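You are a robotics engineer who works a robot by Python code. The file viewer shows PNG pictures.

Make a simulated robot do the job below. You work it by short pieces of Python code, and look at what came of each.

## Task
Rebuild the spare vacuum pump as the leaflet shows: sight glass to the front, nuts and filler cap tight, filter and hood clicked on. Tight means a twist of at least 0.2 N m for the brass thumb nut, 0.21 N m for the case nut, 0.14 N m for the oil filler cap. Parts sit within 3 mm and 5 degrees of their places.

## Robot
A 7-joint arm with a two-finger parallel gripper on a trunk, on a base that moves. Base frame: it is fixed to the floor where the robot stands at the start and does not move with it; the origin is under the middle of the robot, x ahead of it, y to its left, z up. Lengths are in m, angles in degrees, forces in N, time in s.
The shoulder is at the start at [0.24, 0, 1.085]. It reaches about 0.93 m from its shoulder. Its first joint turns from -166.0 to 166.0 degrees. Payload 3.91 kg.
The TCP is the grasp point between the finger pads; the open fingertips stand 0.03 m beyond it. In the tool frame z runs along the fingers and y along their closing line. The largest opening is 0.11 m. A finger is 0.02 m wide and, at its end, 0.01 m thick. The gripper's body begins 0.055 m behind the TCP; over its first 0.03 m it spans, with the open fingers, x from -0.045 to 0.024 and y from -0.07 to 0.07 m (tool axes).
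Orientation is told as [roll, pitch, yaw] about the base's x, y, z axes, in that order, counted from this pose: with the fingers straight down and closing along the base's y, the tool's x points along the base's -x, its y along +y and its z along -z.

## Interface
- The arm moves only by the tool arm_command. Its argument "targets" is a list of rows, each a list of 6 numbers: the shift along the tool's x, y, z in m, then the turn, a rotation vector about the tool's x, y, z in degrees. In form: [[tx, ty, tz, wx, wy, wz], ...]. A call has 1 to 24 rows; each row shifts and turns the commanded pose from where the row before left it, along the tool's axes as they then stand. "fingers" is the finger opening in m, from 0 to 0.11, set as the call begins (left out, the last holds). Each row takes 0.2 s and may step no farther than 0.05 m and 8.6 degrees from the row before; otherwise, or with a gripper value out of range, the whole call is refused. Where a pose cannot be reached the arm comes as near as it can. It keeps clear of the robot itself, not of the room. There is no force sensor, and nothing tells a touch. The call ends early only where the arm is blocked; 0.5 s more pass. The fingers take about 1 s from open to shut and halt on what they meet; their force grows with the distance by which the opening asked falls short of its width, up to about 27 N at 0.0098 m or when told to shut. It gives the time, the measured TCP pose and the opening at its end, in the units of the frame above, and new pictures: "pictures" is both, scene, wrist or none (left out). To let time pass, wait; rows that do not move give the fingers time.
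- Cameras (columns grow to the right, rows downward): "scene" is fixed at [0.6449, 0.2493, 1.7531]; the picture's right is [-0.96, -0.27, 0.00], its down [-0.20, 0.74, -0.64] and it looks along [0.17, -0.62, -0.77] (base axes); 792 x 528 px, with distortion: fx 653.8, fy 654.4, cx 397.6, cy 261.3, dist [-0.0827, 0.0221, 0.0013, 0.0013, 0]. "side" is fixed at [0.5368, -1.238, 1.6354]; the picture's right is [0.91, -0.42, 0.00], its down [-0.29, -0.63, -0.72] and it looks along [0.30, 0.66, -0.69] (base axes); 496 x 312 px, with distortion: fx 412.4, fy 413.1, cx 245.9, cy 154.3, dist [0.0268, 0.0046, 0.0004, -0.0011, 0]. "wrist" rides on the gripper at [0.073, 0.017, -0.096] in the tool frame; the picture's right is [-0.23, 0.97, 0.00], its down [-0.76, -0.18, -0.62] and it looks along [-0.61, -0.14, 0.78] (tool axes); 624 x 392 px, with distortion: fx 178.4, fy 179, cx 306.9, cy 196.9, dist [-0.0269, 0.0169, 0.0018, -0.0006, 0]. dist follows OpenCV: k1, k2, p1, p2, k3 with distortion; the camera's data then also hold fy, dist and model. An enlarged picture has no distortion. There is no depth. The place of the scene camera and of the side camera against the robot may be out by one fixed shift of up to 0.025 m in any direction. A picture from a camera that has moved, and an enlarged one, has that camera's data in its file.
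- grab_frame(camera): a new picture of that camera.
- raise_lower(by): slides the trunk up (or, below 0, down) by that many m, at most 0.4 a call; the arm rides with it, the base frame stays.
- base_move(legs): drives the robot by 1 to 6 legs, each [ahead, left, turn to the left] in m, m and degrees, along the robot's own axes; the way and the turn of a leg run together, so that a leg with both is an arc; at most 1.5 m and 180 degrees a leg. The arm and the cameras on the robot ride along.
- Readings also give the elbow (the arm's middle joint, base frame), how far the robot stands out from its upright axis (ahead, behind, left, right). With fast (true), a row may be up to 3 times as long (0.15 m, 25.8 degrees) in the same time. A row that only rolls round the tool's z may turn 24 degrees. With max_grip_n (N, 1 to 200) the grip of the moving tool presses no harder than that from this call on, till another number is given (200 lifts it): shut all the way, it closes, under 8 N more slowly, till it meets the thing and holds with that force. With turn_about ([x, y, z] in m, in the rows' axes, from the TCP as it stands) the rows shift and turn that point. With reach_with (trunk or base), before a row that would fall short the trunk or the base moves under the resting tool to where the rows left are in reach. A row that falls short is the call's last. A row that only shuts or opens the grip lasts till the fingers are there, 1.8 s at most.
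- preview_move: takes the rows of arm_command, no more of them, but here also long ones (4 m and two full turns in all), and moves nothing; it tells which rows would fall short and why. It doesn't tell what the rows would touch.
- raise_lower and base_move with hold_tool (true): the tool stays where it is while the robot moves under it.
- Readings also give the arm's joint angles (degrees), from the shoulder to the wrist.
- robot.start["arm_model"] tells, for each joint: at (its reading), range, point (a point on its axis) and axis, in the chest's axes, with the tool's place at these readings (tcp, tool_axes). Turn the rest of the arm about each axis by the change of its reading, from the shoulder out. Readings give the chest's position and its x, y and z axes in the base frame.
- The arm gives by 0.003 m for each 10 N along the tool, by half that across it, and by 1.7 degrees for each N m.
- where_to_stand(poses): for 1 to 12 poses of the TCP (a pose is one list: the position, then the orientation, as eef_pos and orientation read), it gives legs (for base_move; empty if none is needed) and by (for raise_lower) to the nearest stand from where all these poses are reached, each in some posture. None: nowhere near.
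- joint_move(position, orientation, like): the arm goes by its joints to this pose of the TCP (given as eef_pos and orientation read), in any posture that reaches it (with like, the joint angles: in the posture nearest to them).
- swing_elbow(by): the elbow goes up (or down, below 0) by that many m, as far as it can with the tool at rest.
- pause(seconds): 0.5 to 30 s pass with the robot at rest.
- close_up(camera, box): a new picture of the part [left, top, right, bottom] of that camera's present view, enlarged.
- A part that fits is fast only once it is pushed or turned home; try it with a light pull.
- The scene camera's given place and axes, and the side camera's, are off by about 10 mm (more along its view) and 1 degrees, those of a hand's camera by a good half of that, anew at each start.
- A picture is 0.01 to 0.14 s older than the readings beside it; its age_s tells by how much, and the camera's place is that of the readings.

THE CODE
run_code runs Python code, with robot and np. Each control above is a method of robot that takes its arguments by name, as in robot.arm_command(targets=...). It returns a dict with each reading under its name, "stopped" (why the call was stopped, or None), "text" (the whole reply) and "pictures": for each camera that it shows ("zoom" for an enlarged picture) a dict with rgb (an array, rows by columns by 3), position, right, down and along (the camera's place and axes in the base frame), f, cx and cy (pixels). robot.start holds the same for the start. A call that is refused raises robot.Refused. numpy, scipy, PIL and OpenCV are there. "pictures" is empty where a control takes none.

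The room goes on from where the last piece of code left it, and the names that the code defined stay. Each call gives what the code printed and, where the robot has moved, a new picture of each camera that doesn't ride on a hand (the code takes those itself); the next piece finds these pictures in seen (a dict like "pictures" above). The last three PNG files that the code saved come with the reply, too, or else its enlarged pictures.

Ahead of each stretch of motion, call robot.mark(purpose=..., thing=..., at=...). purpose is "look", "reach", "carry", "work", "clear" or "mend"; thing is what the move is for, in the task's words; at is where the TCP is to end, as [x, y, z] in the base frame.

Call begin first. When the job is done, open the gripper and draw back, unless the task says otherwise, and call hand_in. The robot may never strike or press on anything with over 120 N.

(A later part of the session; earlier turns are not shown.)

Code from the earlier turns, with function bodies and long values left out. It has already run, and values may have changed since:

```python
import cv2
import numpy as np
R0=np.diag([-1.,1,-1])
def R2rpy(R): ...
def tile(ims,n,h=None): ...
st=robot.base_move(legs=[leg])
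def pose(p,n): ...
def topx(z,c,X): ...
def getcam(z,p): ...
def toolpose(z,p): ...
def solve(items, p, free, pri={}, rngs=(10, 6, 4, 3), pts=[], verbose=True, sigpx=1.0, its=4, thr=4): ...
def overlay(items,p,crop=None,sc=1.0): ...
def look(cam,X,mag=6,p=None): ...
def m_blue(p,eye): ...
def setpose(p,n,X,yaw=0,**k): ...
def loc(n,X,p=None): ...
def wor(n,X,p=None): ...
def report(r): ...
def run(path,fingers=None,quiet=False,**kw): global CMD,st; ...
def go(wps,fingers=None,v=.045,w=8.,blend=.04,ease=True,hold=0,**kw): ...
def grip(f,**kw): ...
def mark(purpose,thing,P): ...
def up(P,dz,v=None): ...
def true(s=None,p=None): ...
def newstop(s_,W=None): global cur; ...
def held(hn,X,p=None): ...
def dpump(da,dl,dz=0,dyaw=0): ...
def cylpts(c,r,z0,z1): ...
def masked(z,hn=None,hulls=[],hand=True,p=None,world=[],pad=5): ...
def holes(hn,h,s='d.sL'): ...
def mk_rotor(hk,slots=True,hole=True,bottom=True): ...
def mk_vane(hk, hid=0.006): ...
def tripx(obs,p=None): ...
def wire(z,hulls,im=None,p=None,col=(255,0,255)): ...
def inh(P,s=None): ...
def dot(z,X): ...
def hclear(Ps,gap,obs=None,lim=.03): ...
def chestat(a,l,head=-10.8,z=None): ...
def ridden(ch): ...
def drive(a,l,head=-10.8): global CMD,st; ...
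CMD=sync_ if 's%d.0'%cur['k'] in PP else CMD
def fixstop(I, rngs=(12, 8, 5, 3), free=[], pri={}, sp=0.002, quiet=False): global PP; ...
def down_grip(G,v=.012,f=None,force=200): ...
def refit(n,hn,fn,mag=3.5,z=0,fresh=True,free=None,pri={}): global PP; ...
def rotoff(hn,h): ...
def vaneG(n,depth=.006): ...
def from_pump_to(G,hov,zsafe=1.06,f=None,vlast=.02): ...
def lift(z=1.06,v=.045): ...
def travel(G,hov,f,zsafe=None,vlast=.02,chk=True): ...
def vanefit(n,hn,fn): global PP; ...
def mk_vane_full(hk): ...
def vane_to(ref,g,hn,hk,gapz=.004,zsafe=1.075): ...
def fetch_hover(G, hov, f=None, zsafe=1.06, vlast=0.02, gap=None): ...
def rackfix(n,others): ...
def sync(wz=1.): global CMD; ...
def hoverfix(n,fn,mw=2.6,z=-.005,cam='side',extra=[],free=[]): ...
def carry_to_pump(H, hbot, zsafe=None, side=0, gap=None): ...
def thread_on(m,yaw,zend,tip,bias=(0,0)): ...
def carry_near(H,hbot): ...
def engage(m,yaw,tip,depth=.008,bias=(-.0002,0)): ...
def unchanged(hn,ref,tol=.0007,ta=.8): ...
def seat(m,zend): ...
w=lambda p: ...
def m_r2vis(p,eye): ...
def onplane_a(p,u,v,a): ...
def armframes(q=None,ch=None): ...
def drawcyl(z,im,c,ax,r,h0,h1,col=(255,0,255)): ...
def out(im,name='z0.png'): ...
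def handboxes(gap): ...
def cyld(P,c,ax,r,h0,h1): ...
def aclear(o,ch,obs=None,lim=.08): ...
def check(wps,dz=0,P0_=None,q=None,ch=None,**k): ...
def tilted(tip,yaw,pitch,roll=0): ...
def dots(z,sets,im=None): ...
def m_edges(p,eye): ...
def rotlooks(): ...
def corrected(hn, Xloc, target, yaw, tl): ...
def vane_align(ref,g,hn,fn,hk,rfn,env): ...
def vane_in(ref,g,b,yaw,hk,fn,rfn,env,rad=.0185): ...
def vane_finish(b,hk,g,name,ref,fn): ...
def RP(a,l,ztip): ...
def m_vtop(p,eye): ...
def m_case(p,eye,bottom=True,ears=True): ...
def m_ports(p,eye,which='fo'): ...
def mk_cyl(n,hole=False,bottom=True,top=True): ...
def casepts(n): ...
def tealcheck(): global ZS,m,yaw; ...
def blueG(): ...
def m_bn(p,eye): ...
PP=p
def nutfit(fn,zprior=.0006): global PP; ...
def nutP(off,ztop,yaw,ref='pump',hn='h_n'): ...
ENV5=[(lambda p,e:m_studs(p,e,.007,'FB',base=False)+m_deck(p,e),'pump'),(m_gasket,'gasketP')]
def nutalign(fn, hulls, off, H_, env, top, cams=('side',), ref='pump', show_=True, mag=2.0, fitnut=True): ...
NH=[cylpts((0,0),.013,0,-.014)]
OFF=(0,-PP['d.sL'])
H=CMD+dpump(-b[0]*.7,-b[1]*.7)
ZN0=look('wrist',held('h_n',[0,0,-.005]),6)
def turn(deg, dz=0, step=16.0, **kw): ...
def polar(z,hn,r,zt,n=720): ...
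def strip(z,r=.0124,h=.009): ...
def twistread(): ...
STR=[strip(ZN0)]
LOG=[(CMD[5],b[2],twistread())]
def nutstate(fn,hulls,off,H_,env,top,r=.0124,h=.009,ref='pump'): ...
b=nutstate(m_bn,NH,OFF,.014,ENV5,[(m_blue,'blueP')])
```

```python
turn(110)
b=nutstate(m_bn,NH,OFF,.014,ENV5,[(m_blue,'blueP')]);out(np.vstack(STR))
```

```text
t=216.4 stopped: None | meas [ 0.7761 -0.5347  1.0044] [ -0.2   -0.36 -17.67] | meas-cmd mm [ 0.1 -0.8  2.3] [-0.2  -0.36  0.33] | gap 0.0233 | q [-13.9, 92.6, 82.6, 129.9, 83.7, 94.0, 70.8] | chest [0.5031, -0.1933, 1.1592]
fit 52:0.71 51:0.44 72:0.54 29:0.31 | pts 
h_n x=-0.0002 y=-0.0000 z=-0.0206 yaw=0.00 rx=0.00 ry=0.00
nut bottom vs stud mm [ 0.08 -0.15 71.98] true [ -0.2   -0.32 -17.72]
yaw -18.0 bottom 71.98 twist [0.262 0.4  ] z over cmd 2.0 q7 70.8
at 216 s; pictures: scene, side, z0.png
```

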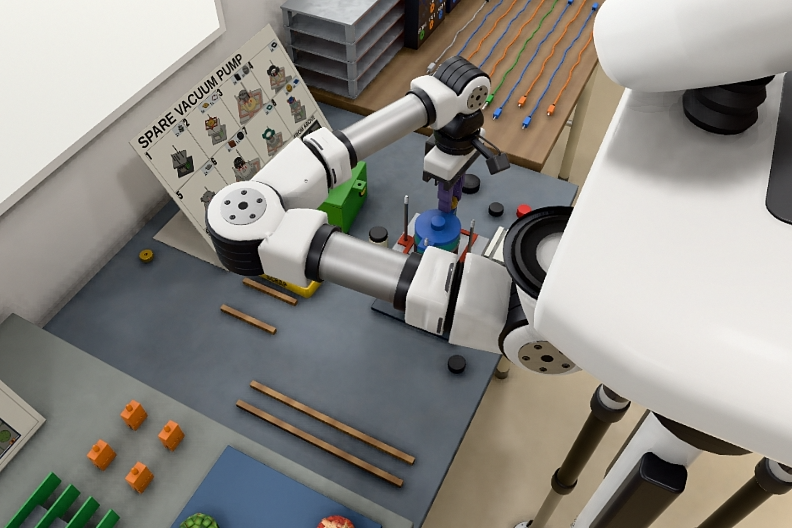

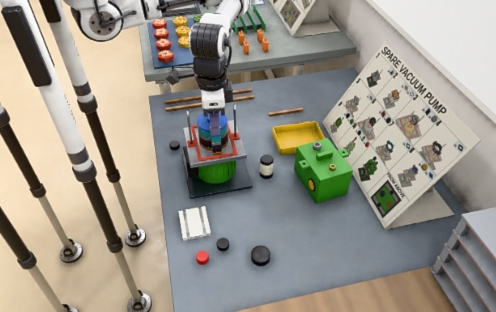

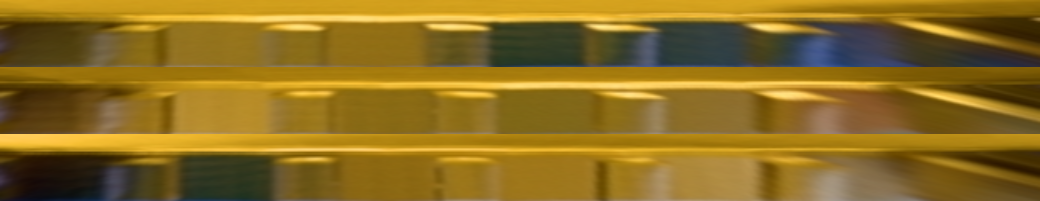

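```python
turn(92)
b=nutstate(m_bn,NH,OFF,.014,ENV5,[(m_blue,'blueP')]);out(np.vstack(STR))
out(tile([look('side',held('h_n',[0,0,-.01]),6),look('scene',held('h_n',[0,0,-.01]),6)],2,400),'z1.png')
```

```text
t=218.1 stopped: None | meas [ 0.7759 -0.5344  1.0045] [   0.16   -0.37 -110.03] | meas-cmd mm [-0.1 -0.6  2.3] [ 0.16 -0.37 -0.03] | gap 0.0233 | q [-13.7, 88.7, 81.4, 129.9, 85.6, 97.1, 163.1] | chest [0.5038, -0.1941, 1.1628]
fit 62:0.40 38:0.40 57:1.05 29:0.32 | pts 
h_n x=-0.0002 y=-0.0001 z=-0.0206 yaw=0.00 rx=0.00 ry=0.00
nut bottom vs stud mm [-0.25 -0.33 72.05] true [   0.14   -0.36 -110.01]
yaw -110.0 bottom 72.05 twist [-0.058  0.   ] z over cmd 2.1 q7 163.1
at 218 s; pictures: scene, side, z0.png, z1.png
```

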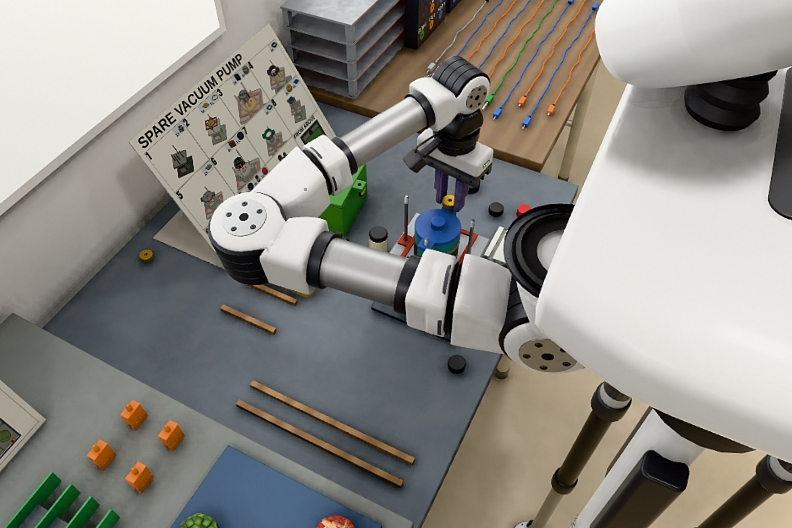

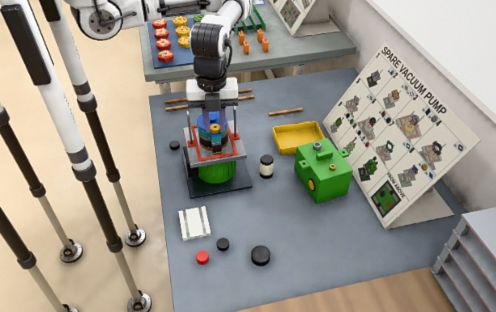

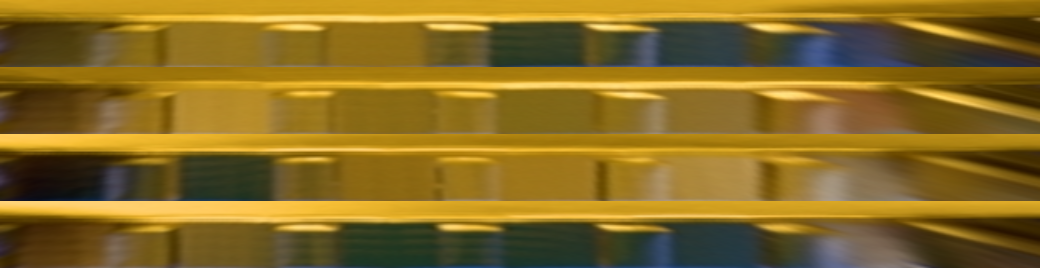

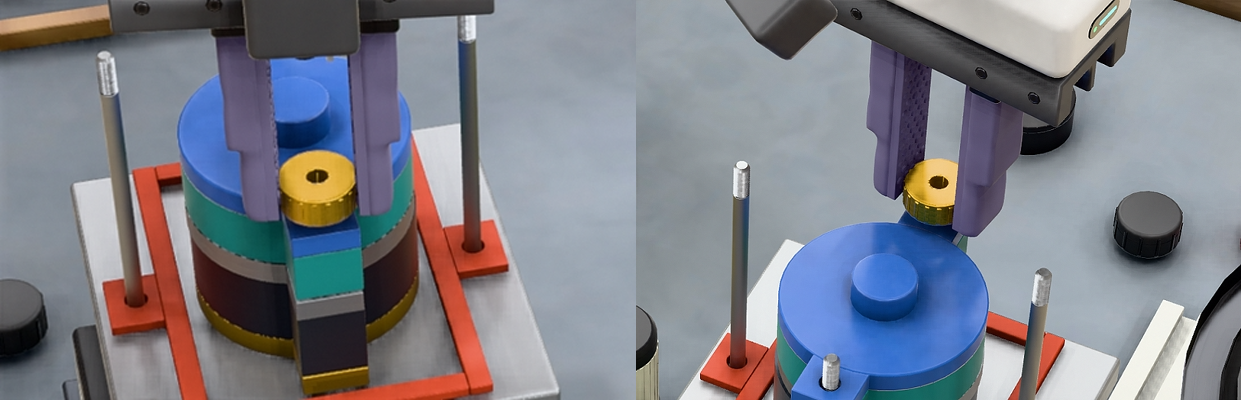

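```python
def nutworld(n,fn,guess,cams=('side','scene'),free='xyz'):
    global PP
    if guess is not None: setpose(PP,n,guess,0)
    X=wor(n,[0,0,-.005]);I=[(masked(look(c,X,6),pad=2),fn,n) for c in cams]
    PP=solve(I,PP,[n+'.'+a for a in free],rngs=(6,4,3),verbose=False);print(n,'top in pump frame',np.round(1e3*loc('pump',wor(n,[0,0,0])),2));return I
I=nutworld('nR',m_bn,held('h_n',[0,0,0]))
out(tile(overlay(I,PP,crop=60,sc=4),2,420))
```

```text
nR top in pump frame [  0.03 -45.84  85.74]
at 218 s; pictures: z0.png
```

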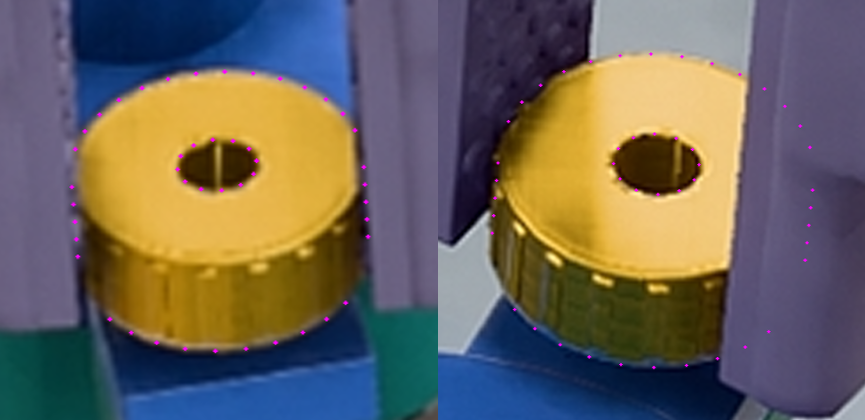

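```python
def regrip(open_,back=None,force=200,dz=0):
    back=back or (st['joint angles'][6]+164)
    grip(open_,quiet=True);turn(-back,dz=dz,step=23.5,quiet=True);grip(0,max_grip_n=force,quiet=True)
regrip(.035)
report(st)
PP['h_n.z']+=.002
b=nutstate(m_bn,NH,OFF,.014,ENV5,[(m_blue,'blueP')])
turn(160,dz=-.0008,step=20)
b=nutstate(m_bn,NH,OFF,.014,ENV5,[(m_blue,'blueP')]);out(np.vstack(STR[-2:]))
```

```text
t=223.1 stopped: None | meas [ 0.7759 -0.5343  1.0019] [ -0.03   0.18 217.13] | meas-cmd mm [-0.1 -0.4 -0.2] [-0.03  0.18  0.03] | gap 0.0236 | q [-14.7, 107.6, 89.9, 129.7, 76.2, 79.1, -161.2] | chest [0.5031, -0.1933, 1.1578]
fit 62:0.68 49:0.54 73:0.81 29:0.22 | pts 
h_n x=0.0000 y=-0.0001 z=-0.0185 yaw=0.00 rx=0.00 ry=0.00
nut bottom vs stud mm [-0.19 -0.31 72.23] true [ -0.02   0.15 217.12]
yaw 217.1 bottom 72.23 twist [-0.031  0.1  ] z over cmd 0.2 q7 -161.2
t=225.4 stopped: None | meas [ 0.7765 -0.5346  1.0015] [-0.05  0.12 56.97] | meas-cmd mm [ 0.5 -0.8  0.1] [-0.05  0.12 -0.13] | gap 0.0237 | q [-14.3, 95.7, 85.0, 129.9, 82.5, 90.0, -3.3] | chest [0.5037, -0.1935, 1.1618]
fit 60:0.31 63:0.46 16:0.73 29:0.35 | pts 
h_n x=0.0001 y=-0.0001 z=-0.0185 yaw=0.00 rx=0.00 ry=0.00
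nut bottom vs stud mm [-0.26  0.01 71.17] true [-0.    0.14 56.98]
yaw 57.1 bottom 71.17 twist [-0.153 -0.1  ] z over cmd -0.1 q7 -3.3
at 225 s; pictures: scene, side, z0.png
```

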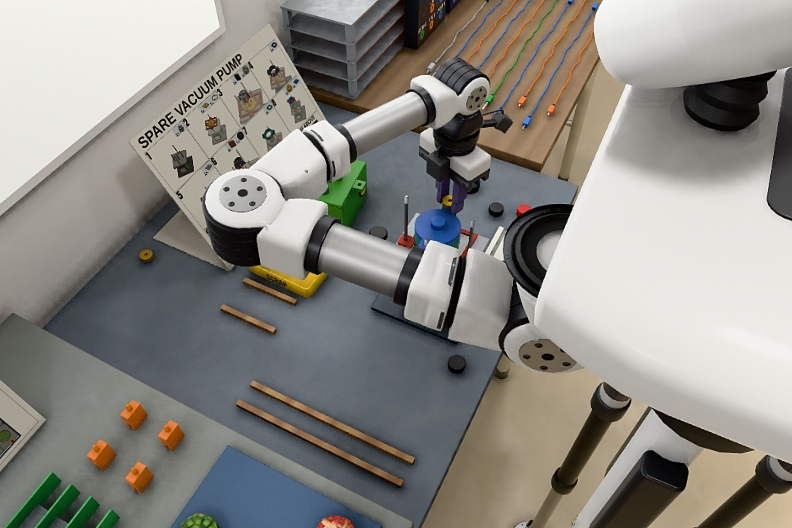

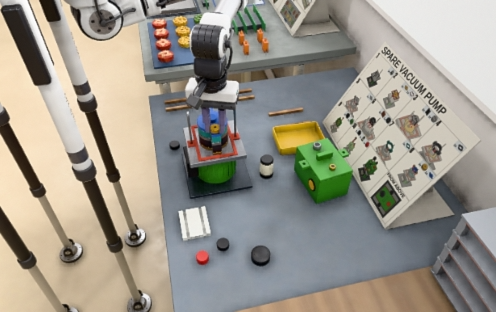

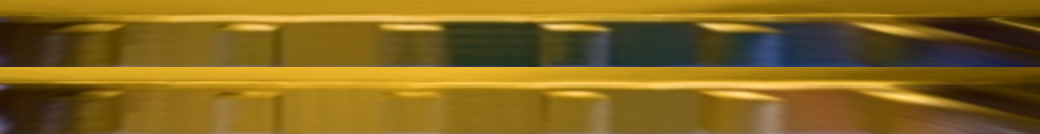

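```python
import inspect
mark('work','brass thumb nut',CMD)
turn(166,dz=-.0004,step=20,quiet=True)
b=nutstate(m_bn,NH,OFF,.014,ENV5,[(m_blue,'blueP')]);print(st['stopped'],st['finger_gap'])
out(np.vstack(STR[-4:]))
```

```text
fit 60:0.34 39:0.47 57:1.10 29:0.29 | pts 
h_n x=0.0001 y=-0.0001 z=-0.0184 yaw=0.00 rx=0.00 ry=0.00
nut bottom vs stud mm [-0.1  -0.27 71.15] true [  -0.04   -0.05 -108.85]
yaw -108.9 bottom 71.15 twist [0.093 0.1  ] z over cmd 0.2 q7 161.8
None 0.0237
at 228 s; pictures: scene, side, z0.png
```

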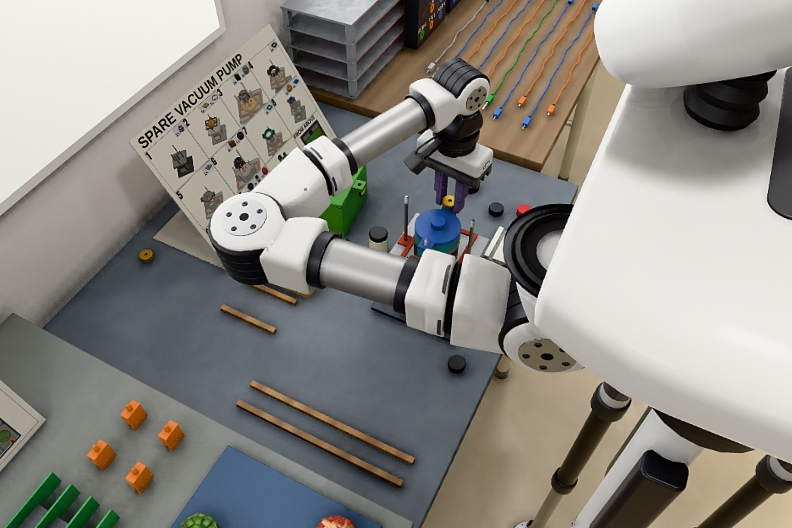

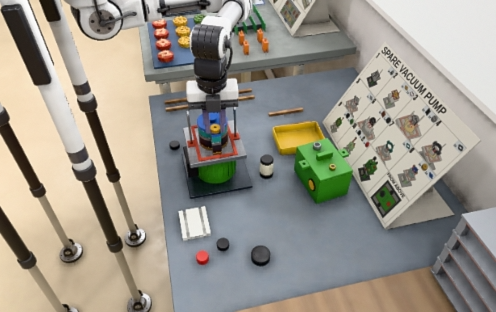

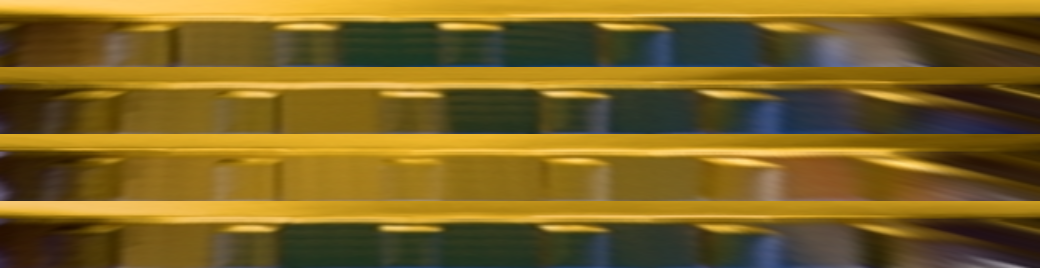

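```python
regrip(.035);print(st['stopped'],st['finger_gap'])
b=nutstate(m_bn,NH,OFF,.014,ENV5,[(m_blue,'blueP')])
turn(326,dz=-.0007,step=20,quiet=True)
b=nutstate(m_bn,NH,OFF,.014,ENV5,[(m_blue,'blueP')]);print(st['stopped'],st['finger_gap'])
out(np.vstack(STR[-4:]))
out(tile([look('side',held('h_n',[0,0,-.007]),8)['rgb'],look('scene',held('h_n',[0,0,-.007]),8)['rgb']],2,400),'z1.png')
```

```text
None 0.024
fit 62:0.59 47:0.41 72:0.82 29:0.44 | pts 
h_n x=0.0007 y=-0.0001 z=-0.0180 yaw=0.00 rx=0.00 ry=0.00
nut bottom vs stud mm [-0.3  -0.23 71.14] true [  0.16   0.17 217.06]
yaw 216.9 bottom 71.14 twist [0.165 0.2  ] z over cmd -0.2 q7 -161.4
fit 62:0.37 41:0.54 57:1.22 29:0.19 | pts 
h_n x=0.0006 y=-0.0001 z=-0.0180 yaw=0.00 rx=0.00 ry=0.00
nut bottom vs stud mm [-0.1  -0.24 70.33] true [  -0.1     0.05 -109.12]
yaw -109.1 bottom 70.33 twist [ 0.029 -0.   ] z over cmd -0.3 q7 162.1
None 0.0235
at 237 s; pictures: scene, side, z0.png, z1.png
```

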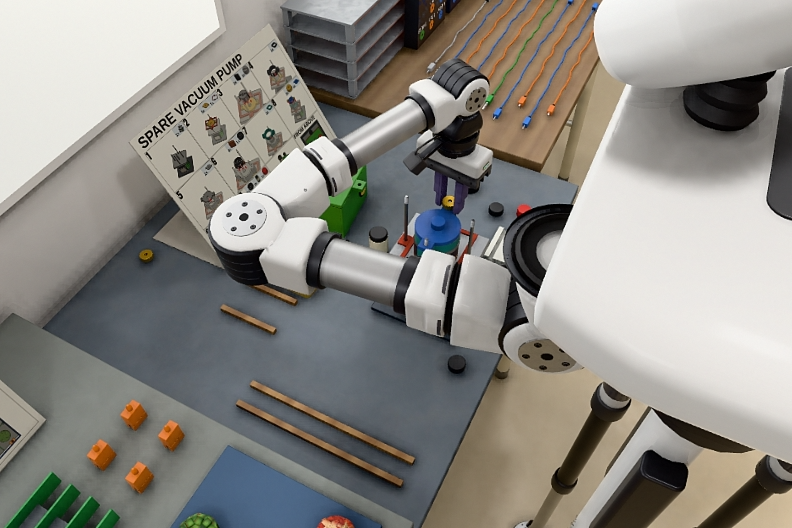

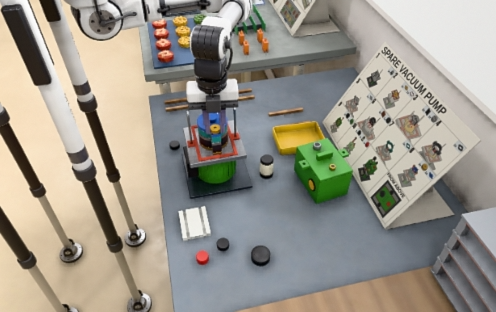

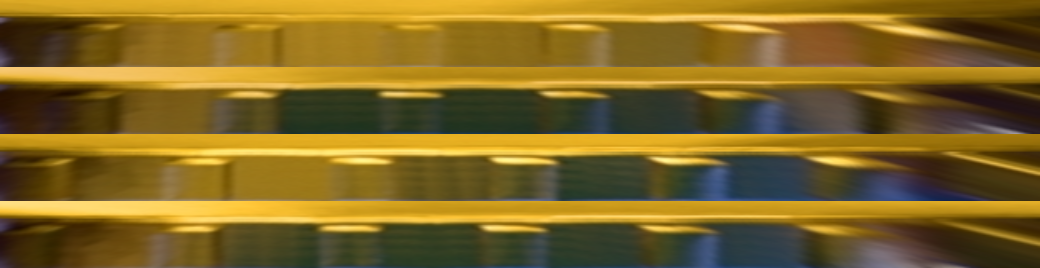

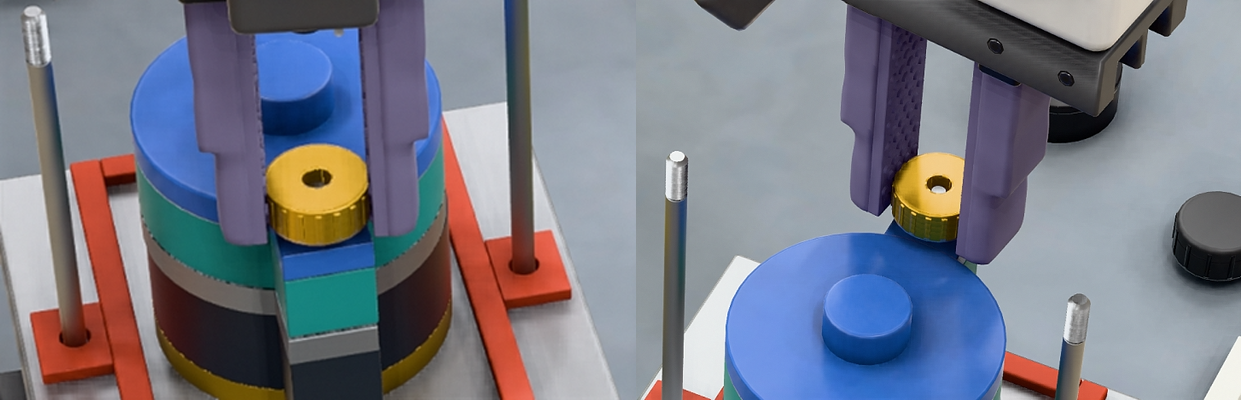

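```python
t0=twistread();o0=st['orientation'];
grip(.035,quiet=True);print('before/after release yaw',o0,st['orientation'])
turn(-326,step=23.5,quiet=True)
I=nutworld('nR',m_bn,None);out(tile(overlay(I,PP),2,400))
```

```text
before/after release yaw [-0.1, 0.0, -109.1] [-0.1, 0.1, -109.1]
nR top in pump frame [  0.16 -45.99  84.  ]
at 242 s; pictures: scene, side, z0.png
```

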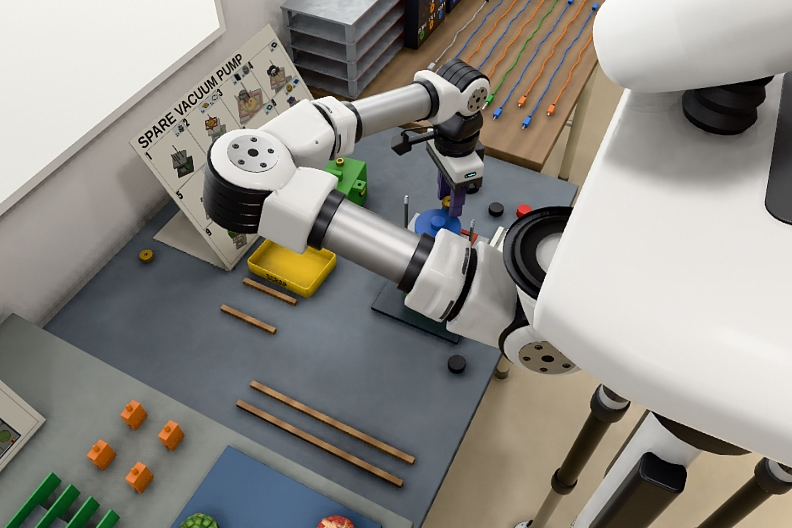

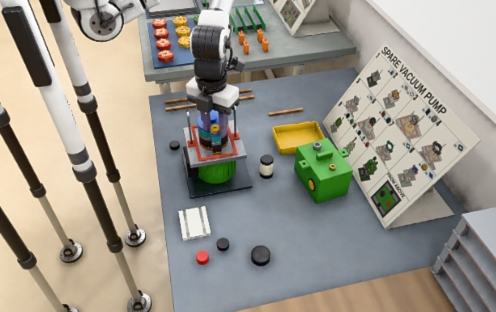

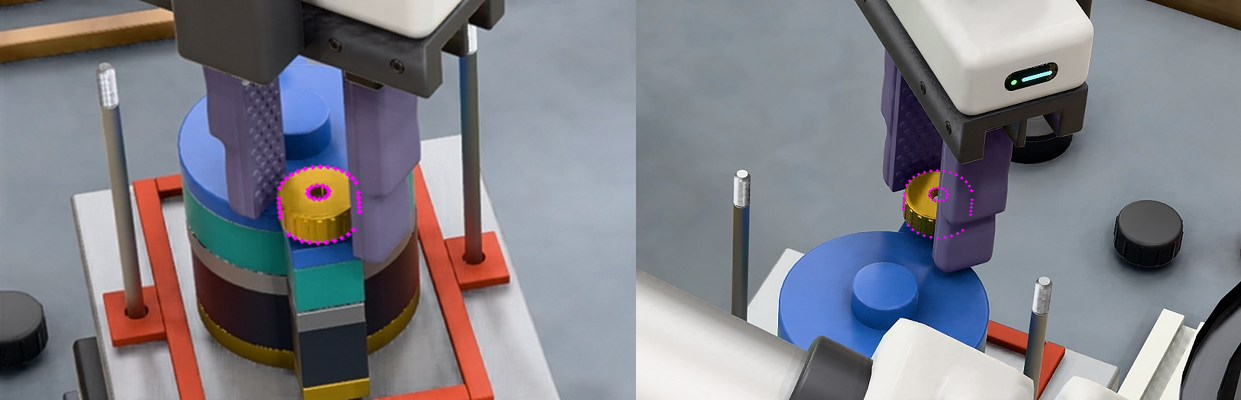

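```python
grip(0,max_grip_n=200,quiet=True)
b=nutstate(m_bn,NH,OFF,.014,ENV5,[(m_blue,'blueP')])
turn(170,dz=-.0003,step=20,quiet=True)
b=nutstate(m_bn,NH,OFF,.014,ENV5,[(m_blue,'blueP')]);print(st['stopped'],st['finger_gap'])
out(np.vstack(STR[-3:]))
```

```text
fit 61:0.59 47:0.60 74:0.93 29:0.43 | pts 
h_n x=0.0005 y=-0.0001 z=-0.0180 yaw=0.00 rx=0.00 ry=0.00
nut bottom vs stud mm [-0.37 -0.35 70.19] true [  0.01   0.06 216.94]
yaw 216.9 bottom 70.19 twist [-0.018  0.1  ] z over cmd -0.4 q7 -161.2
fit 61:0.27 62:0.43 21:0.58 29:0.40 | pts 
h_n x=0.0005 y=-0.0001 z=-0.0179 yaw=0.00 rx=0.00 ry=0.00
nut bottom vs stud mm [ 0.04  0.21 69.11] true [-0.01  0.25 47.09]
yaw 46.9 bottom 69.11 twist [0.196 0.2  ] z over cmd -1.3 q7 6.6
None 0.0237
at 245 s; pictures: scene, side, z0.png
```

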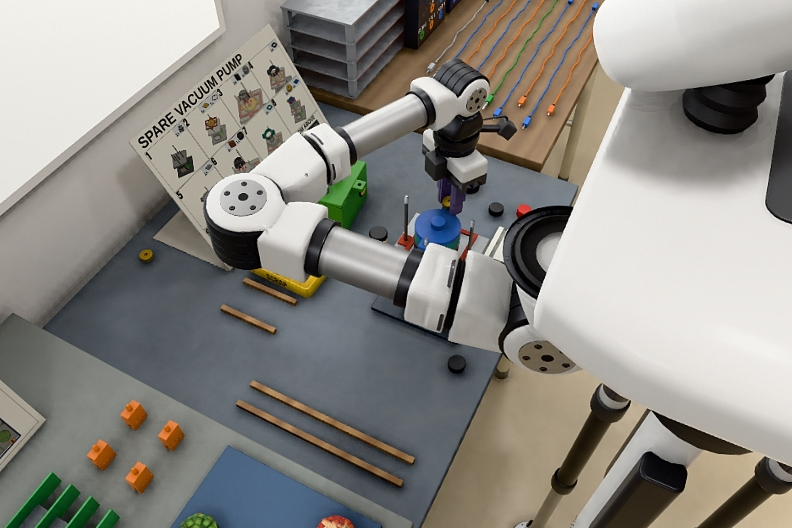

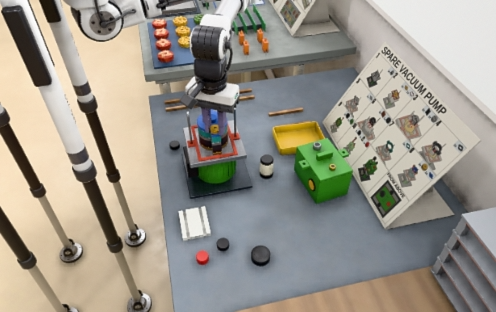

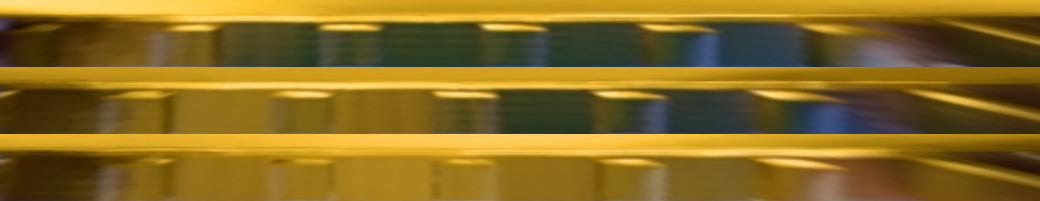

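```python
turn(155,dz=0,step=20,quiet=True)
b=nutstate(m_bn,NH,OFF,.014,ENV5,[(m_blue,'blueP')]);print(st['stopped'],st['finger_gap'],st['orientation'])
out(np.vstack(STR[-3:]))
out(tile([look('side',held('h_n',[0,0,-.007]),8)['rgb'],look('scene',held('h_n',[0,0,-.007]),8)['rgb']],2,400),'z1.png')
```

```text
fit 62:0.35 39:0.53 57:1.08 29:0.32 | pts 
h_n x=0.0005 y=-0.0000 z=-0.0179 yaw=0.00 rx=0.00 ry=0.00
nut bottom vs stud mm [-0.13 -0.35 69.16] true [  -0.02    0.23 -108.03]
yaw -108.1 bottom 69.16 twist [0.135 0.1  ] z over cmd -1.3 q7 160.9
None 0.0237 [0.0, 0.2, -108.0]
at 247 s; pictures: scene, side, z0.png, z1.png
```

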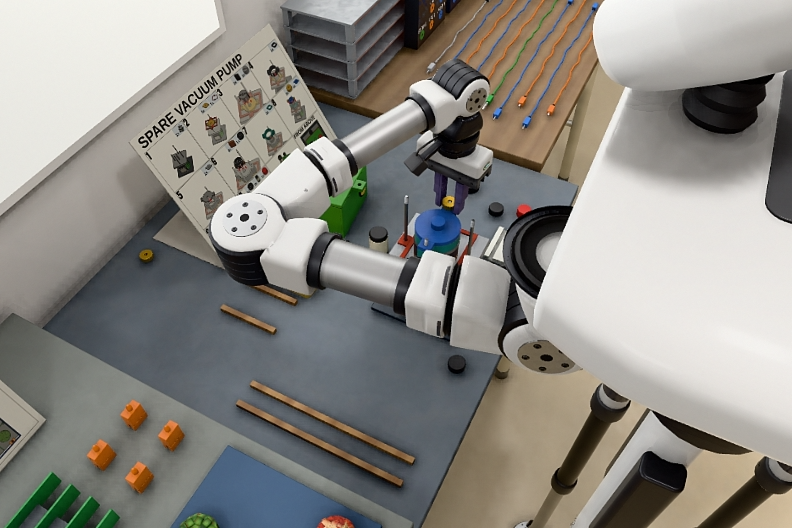

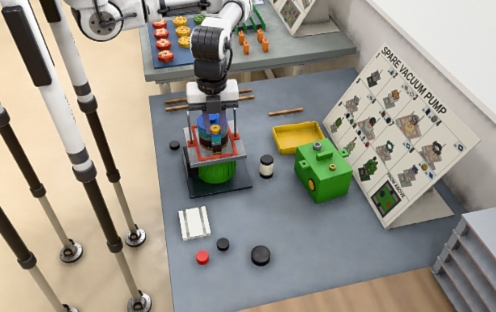

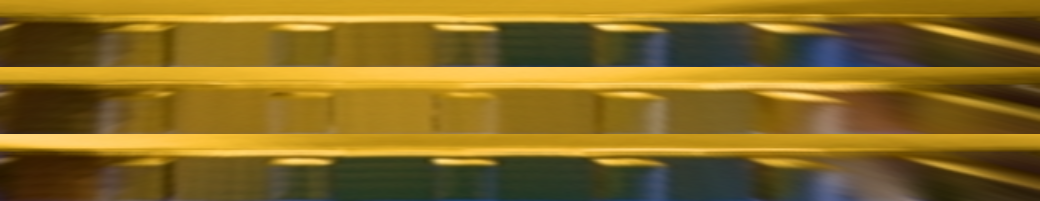

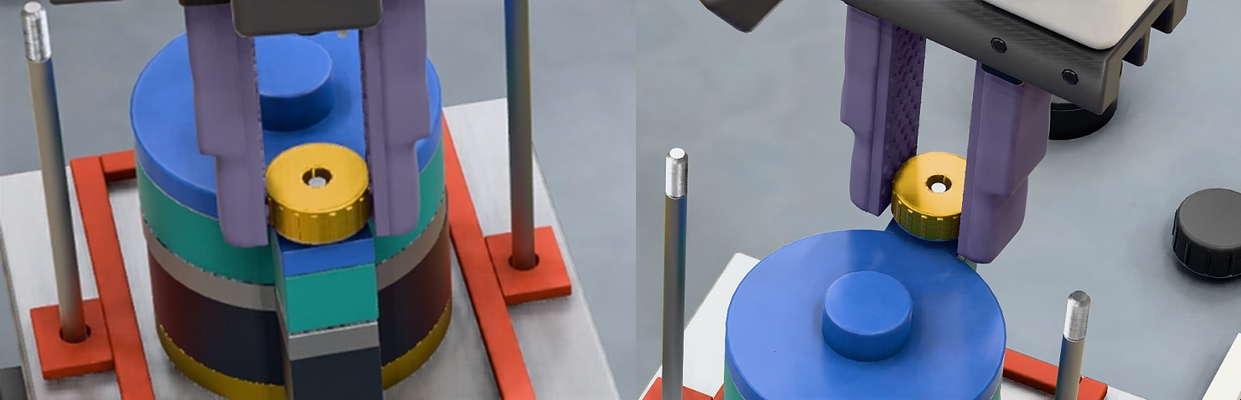

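```python
regrip(.035,back=250,dz=-.0008);print(st['stopped'],st['finger_gap'])
b=nutstate(m_bn,NH,OFF,.014,ENV5,[(m_blue,'blueP')])
turn(130,dz=0,step=14,quiet=True)
b=nutstate(m_bn,NH,OFF,.014,ENV5,[(m_blue,'blueP')]);print(st['stopped'],st['finger_gap'],st['orientation'])
out(np.vstack(STR[-3:]))
```

```text
None 0.0234
fit 58:0.70 63:0.36 39:0.44 29:0.60 | pts 
h_n x=0.0000 y=-0.0001 z=-0.0181 yaw=0.00 rx=0.00 ry=0.00
nut bottom vs stud mm [-0.66 -0.4  68.92] true [  0.01   0.14 142.15]
yaw 141.9 bottom 68.92 twist [0.25 0.3 ] z over cmd -0.5 q7 -87.9
fit 52:0.76 63:0.51 55:0.59 29:0.39 | pts 
h_n x=-0.0001 y=-0.0001 z=-0.0180 yaw=0.00 rx=0.00 ry=0.00
nut bottom vs stud mm [ 0.13 -0.05 68.67] true [-0.02  0.26 11.82]
yaw 11.9 bottom 68.67 twist [-0.103 -0.   ] z over cmd -0.9 q7 41.7
None 0.0234 [-0.1, 0.2, 11.9]
at 255 s; pictures: scene, side, z0.png
```

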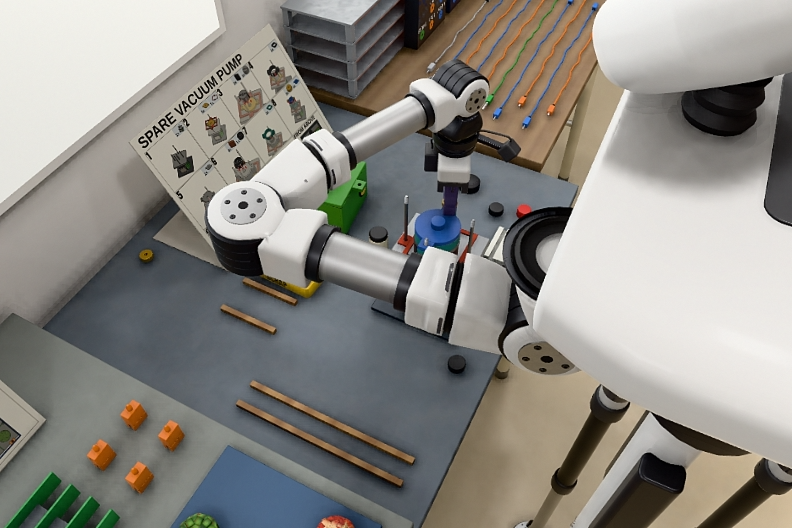

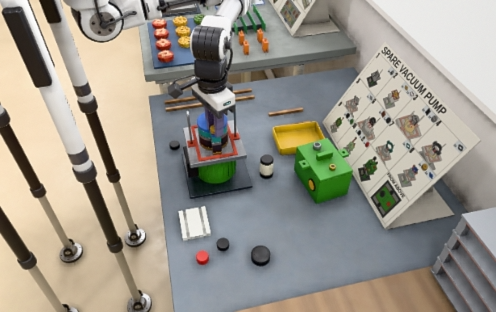

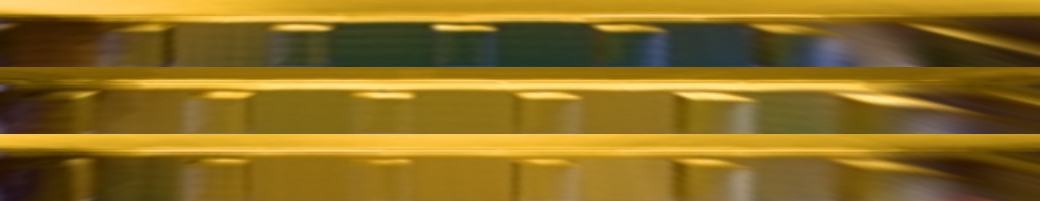

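```python
turn(115,dz=0,step=14,quiet=True)
b=nutstate(m_bn,NH,OFF,.014,ENV5,[(m_blue,'blueP')]);print(st['stopped'],st['finger_gap'],st['orientation'])
out(np.vstack(STR[-3:]))
out(tile([look('side',held('h_n',[0,0,-.007]),8)['rgb'],look('scene',held('h_n',[0,0,-.007]),8)['rgb']],2,400),'z1.png')
```

```text
fit 66:0.36 36:0.44 52:0.75 29:0.30 | pts 
h_n x=0.0001 y=-0.0001 z=-0.0178 yaw=0.00 rx=0.00 ry=0.00
nut bottom vs stud mm [-0.24 -0.38 68.56] true [  -0.04   -0.07 -102.76]
yaw -103.1 bottom 68.56 twist [0.32 0.4 ] z over cmd -1.1 q7 155.8
None 0.0234 [-0.1, -0.1, -102.7]
at 257 s; pictures: scene, side, z0.png, z1.png
```

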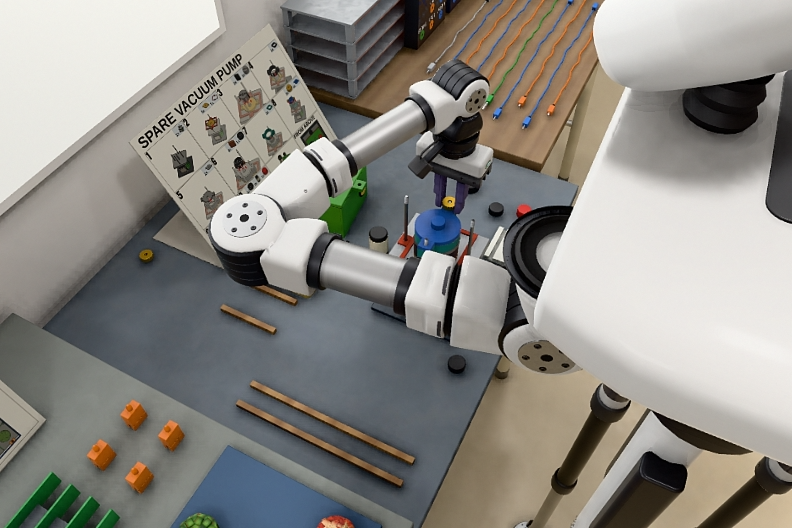

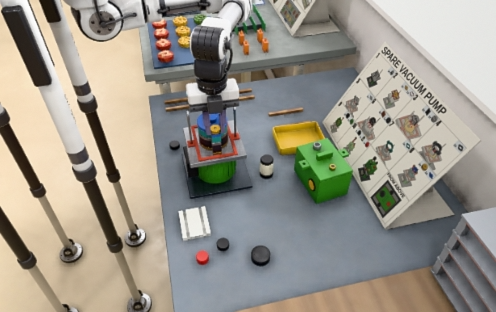

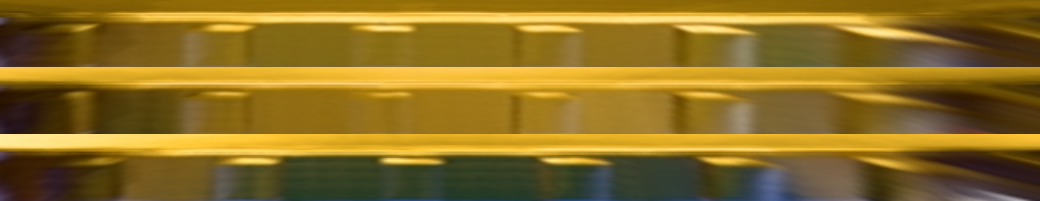

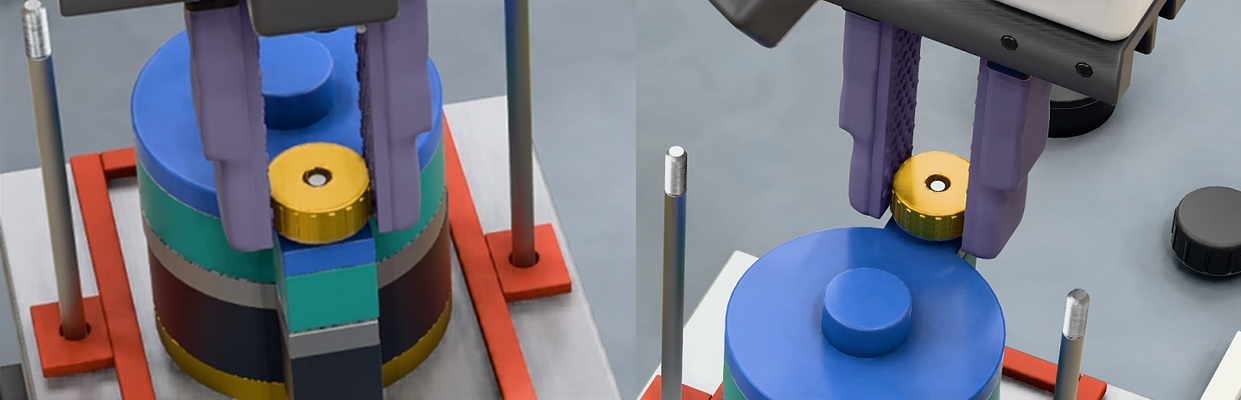

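```python
print(st["joints allow a turn about the tool's z of"])
turn(8,step=4,quiet=True)
b=nutstate(m_bn,NH,OFF,.014,ENV5,[(m_blue,'blueP')]);print(st['stopped'],st['finger_gap'],st['orientation'])
out(np.vstack(STR[-3:]))
```

```text
[10.0, -330.0]
fit 61:0.32 39:0.51 57:0.94 29:0.19 | pts 
h_n x=0.0000 y=-0.0001 z=-0.0178 yaw=0.00 rx=0.00 ry=0.00
nut bottom vs stud mm [-0.18 -0.33 68.77] true [  -0.05   -0.18 -110.43]
yaw -111.1 bottom 68.77 twist [0.665 0.7  ] z over cmd -0.9 q7 163.5
None 0.0235 [-0.1, -0.2, -110.4]
at 258 s; pictures: scene, side, z0.png
```

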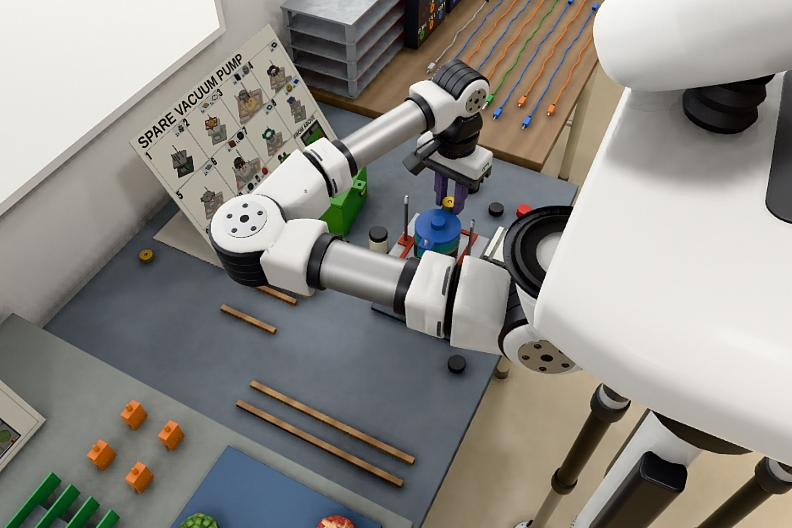

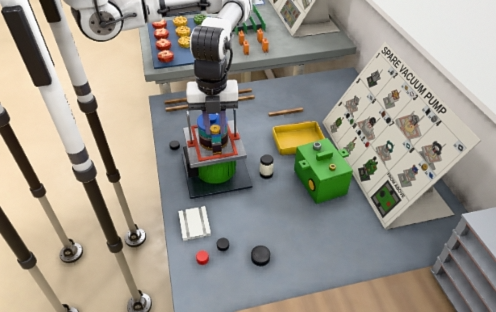

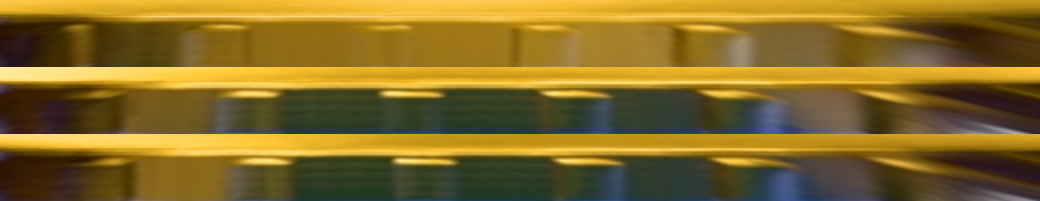

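```python
y0=true()[5];t0=twistread();j0=st['joint angles']
mark('clear','brass thumb nut',up(CMD,.07))
grip(.040,quiet=True)
b=nutalign(m_bn,NH,OFF,.014,ENV5,[(m_blue,'blueP')],show_=False,cams=(),fitnut=False) if False else None
zw=look('wrist',wor('pump',[0,-.023,.04]),2.0);c=wor('blueP',[0,0,0])
I=[(masked(zw,'h_n',NH,world=[cylpts(c,.04,c[2],c[2]-.06)]),f,n) for f,n in ENV5]+[(masked(zw,'h_n',NH),m_blue,'blueP')]
fixstop(I,rngs=(10,6,4,3))
print('loaded',y0,t0,j0);print('free',true()[5],twistread(),st['joint angles'])
I=nutworld('nR',m_bn,None);out(tile(overlay(I,PP),2,400))
```

```text
fit 62:0.31 40:0.65 61:0.90 | pts 
loaded -110.43362907235907 (np.float64(0.6653129966060476), np.float64(0.6999999999999602)) [-13.5, 88.7, 81.9, 129.8, 85.8, 96.9, 163.5]
free -110.95460511627928 (np.float64(0.13289434770047137), np.float64(0.1999999999999602)) [-13.5, 88.7, 81.9, 129.8, 85.8, 96.9, 164.0]
nR top in pump frame [  0.09 -45.88  82.45]
at 258 s; pictures: scene, side, z0.png
```

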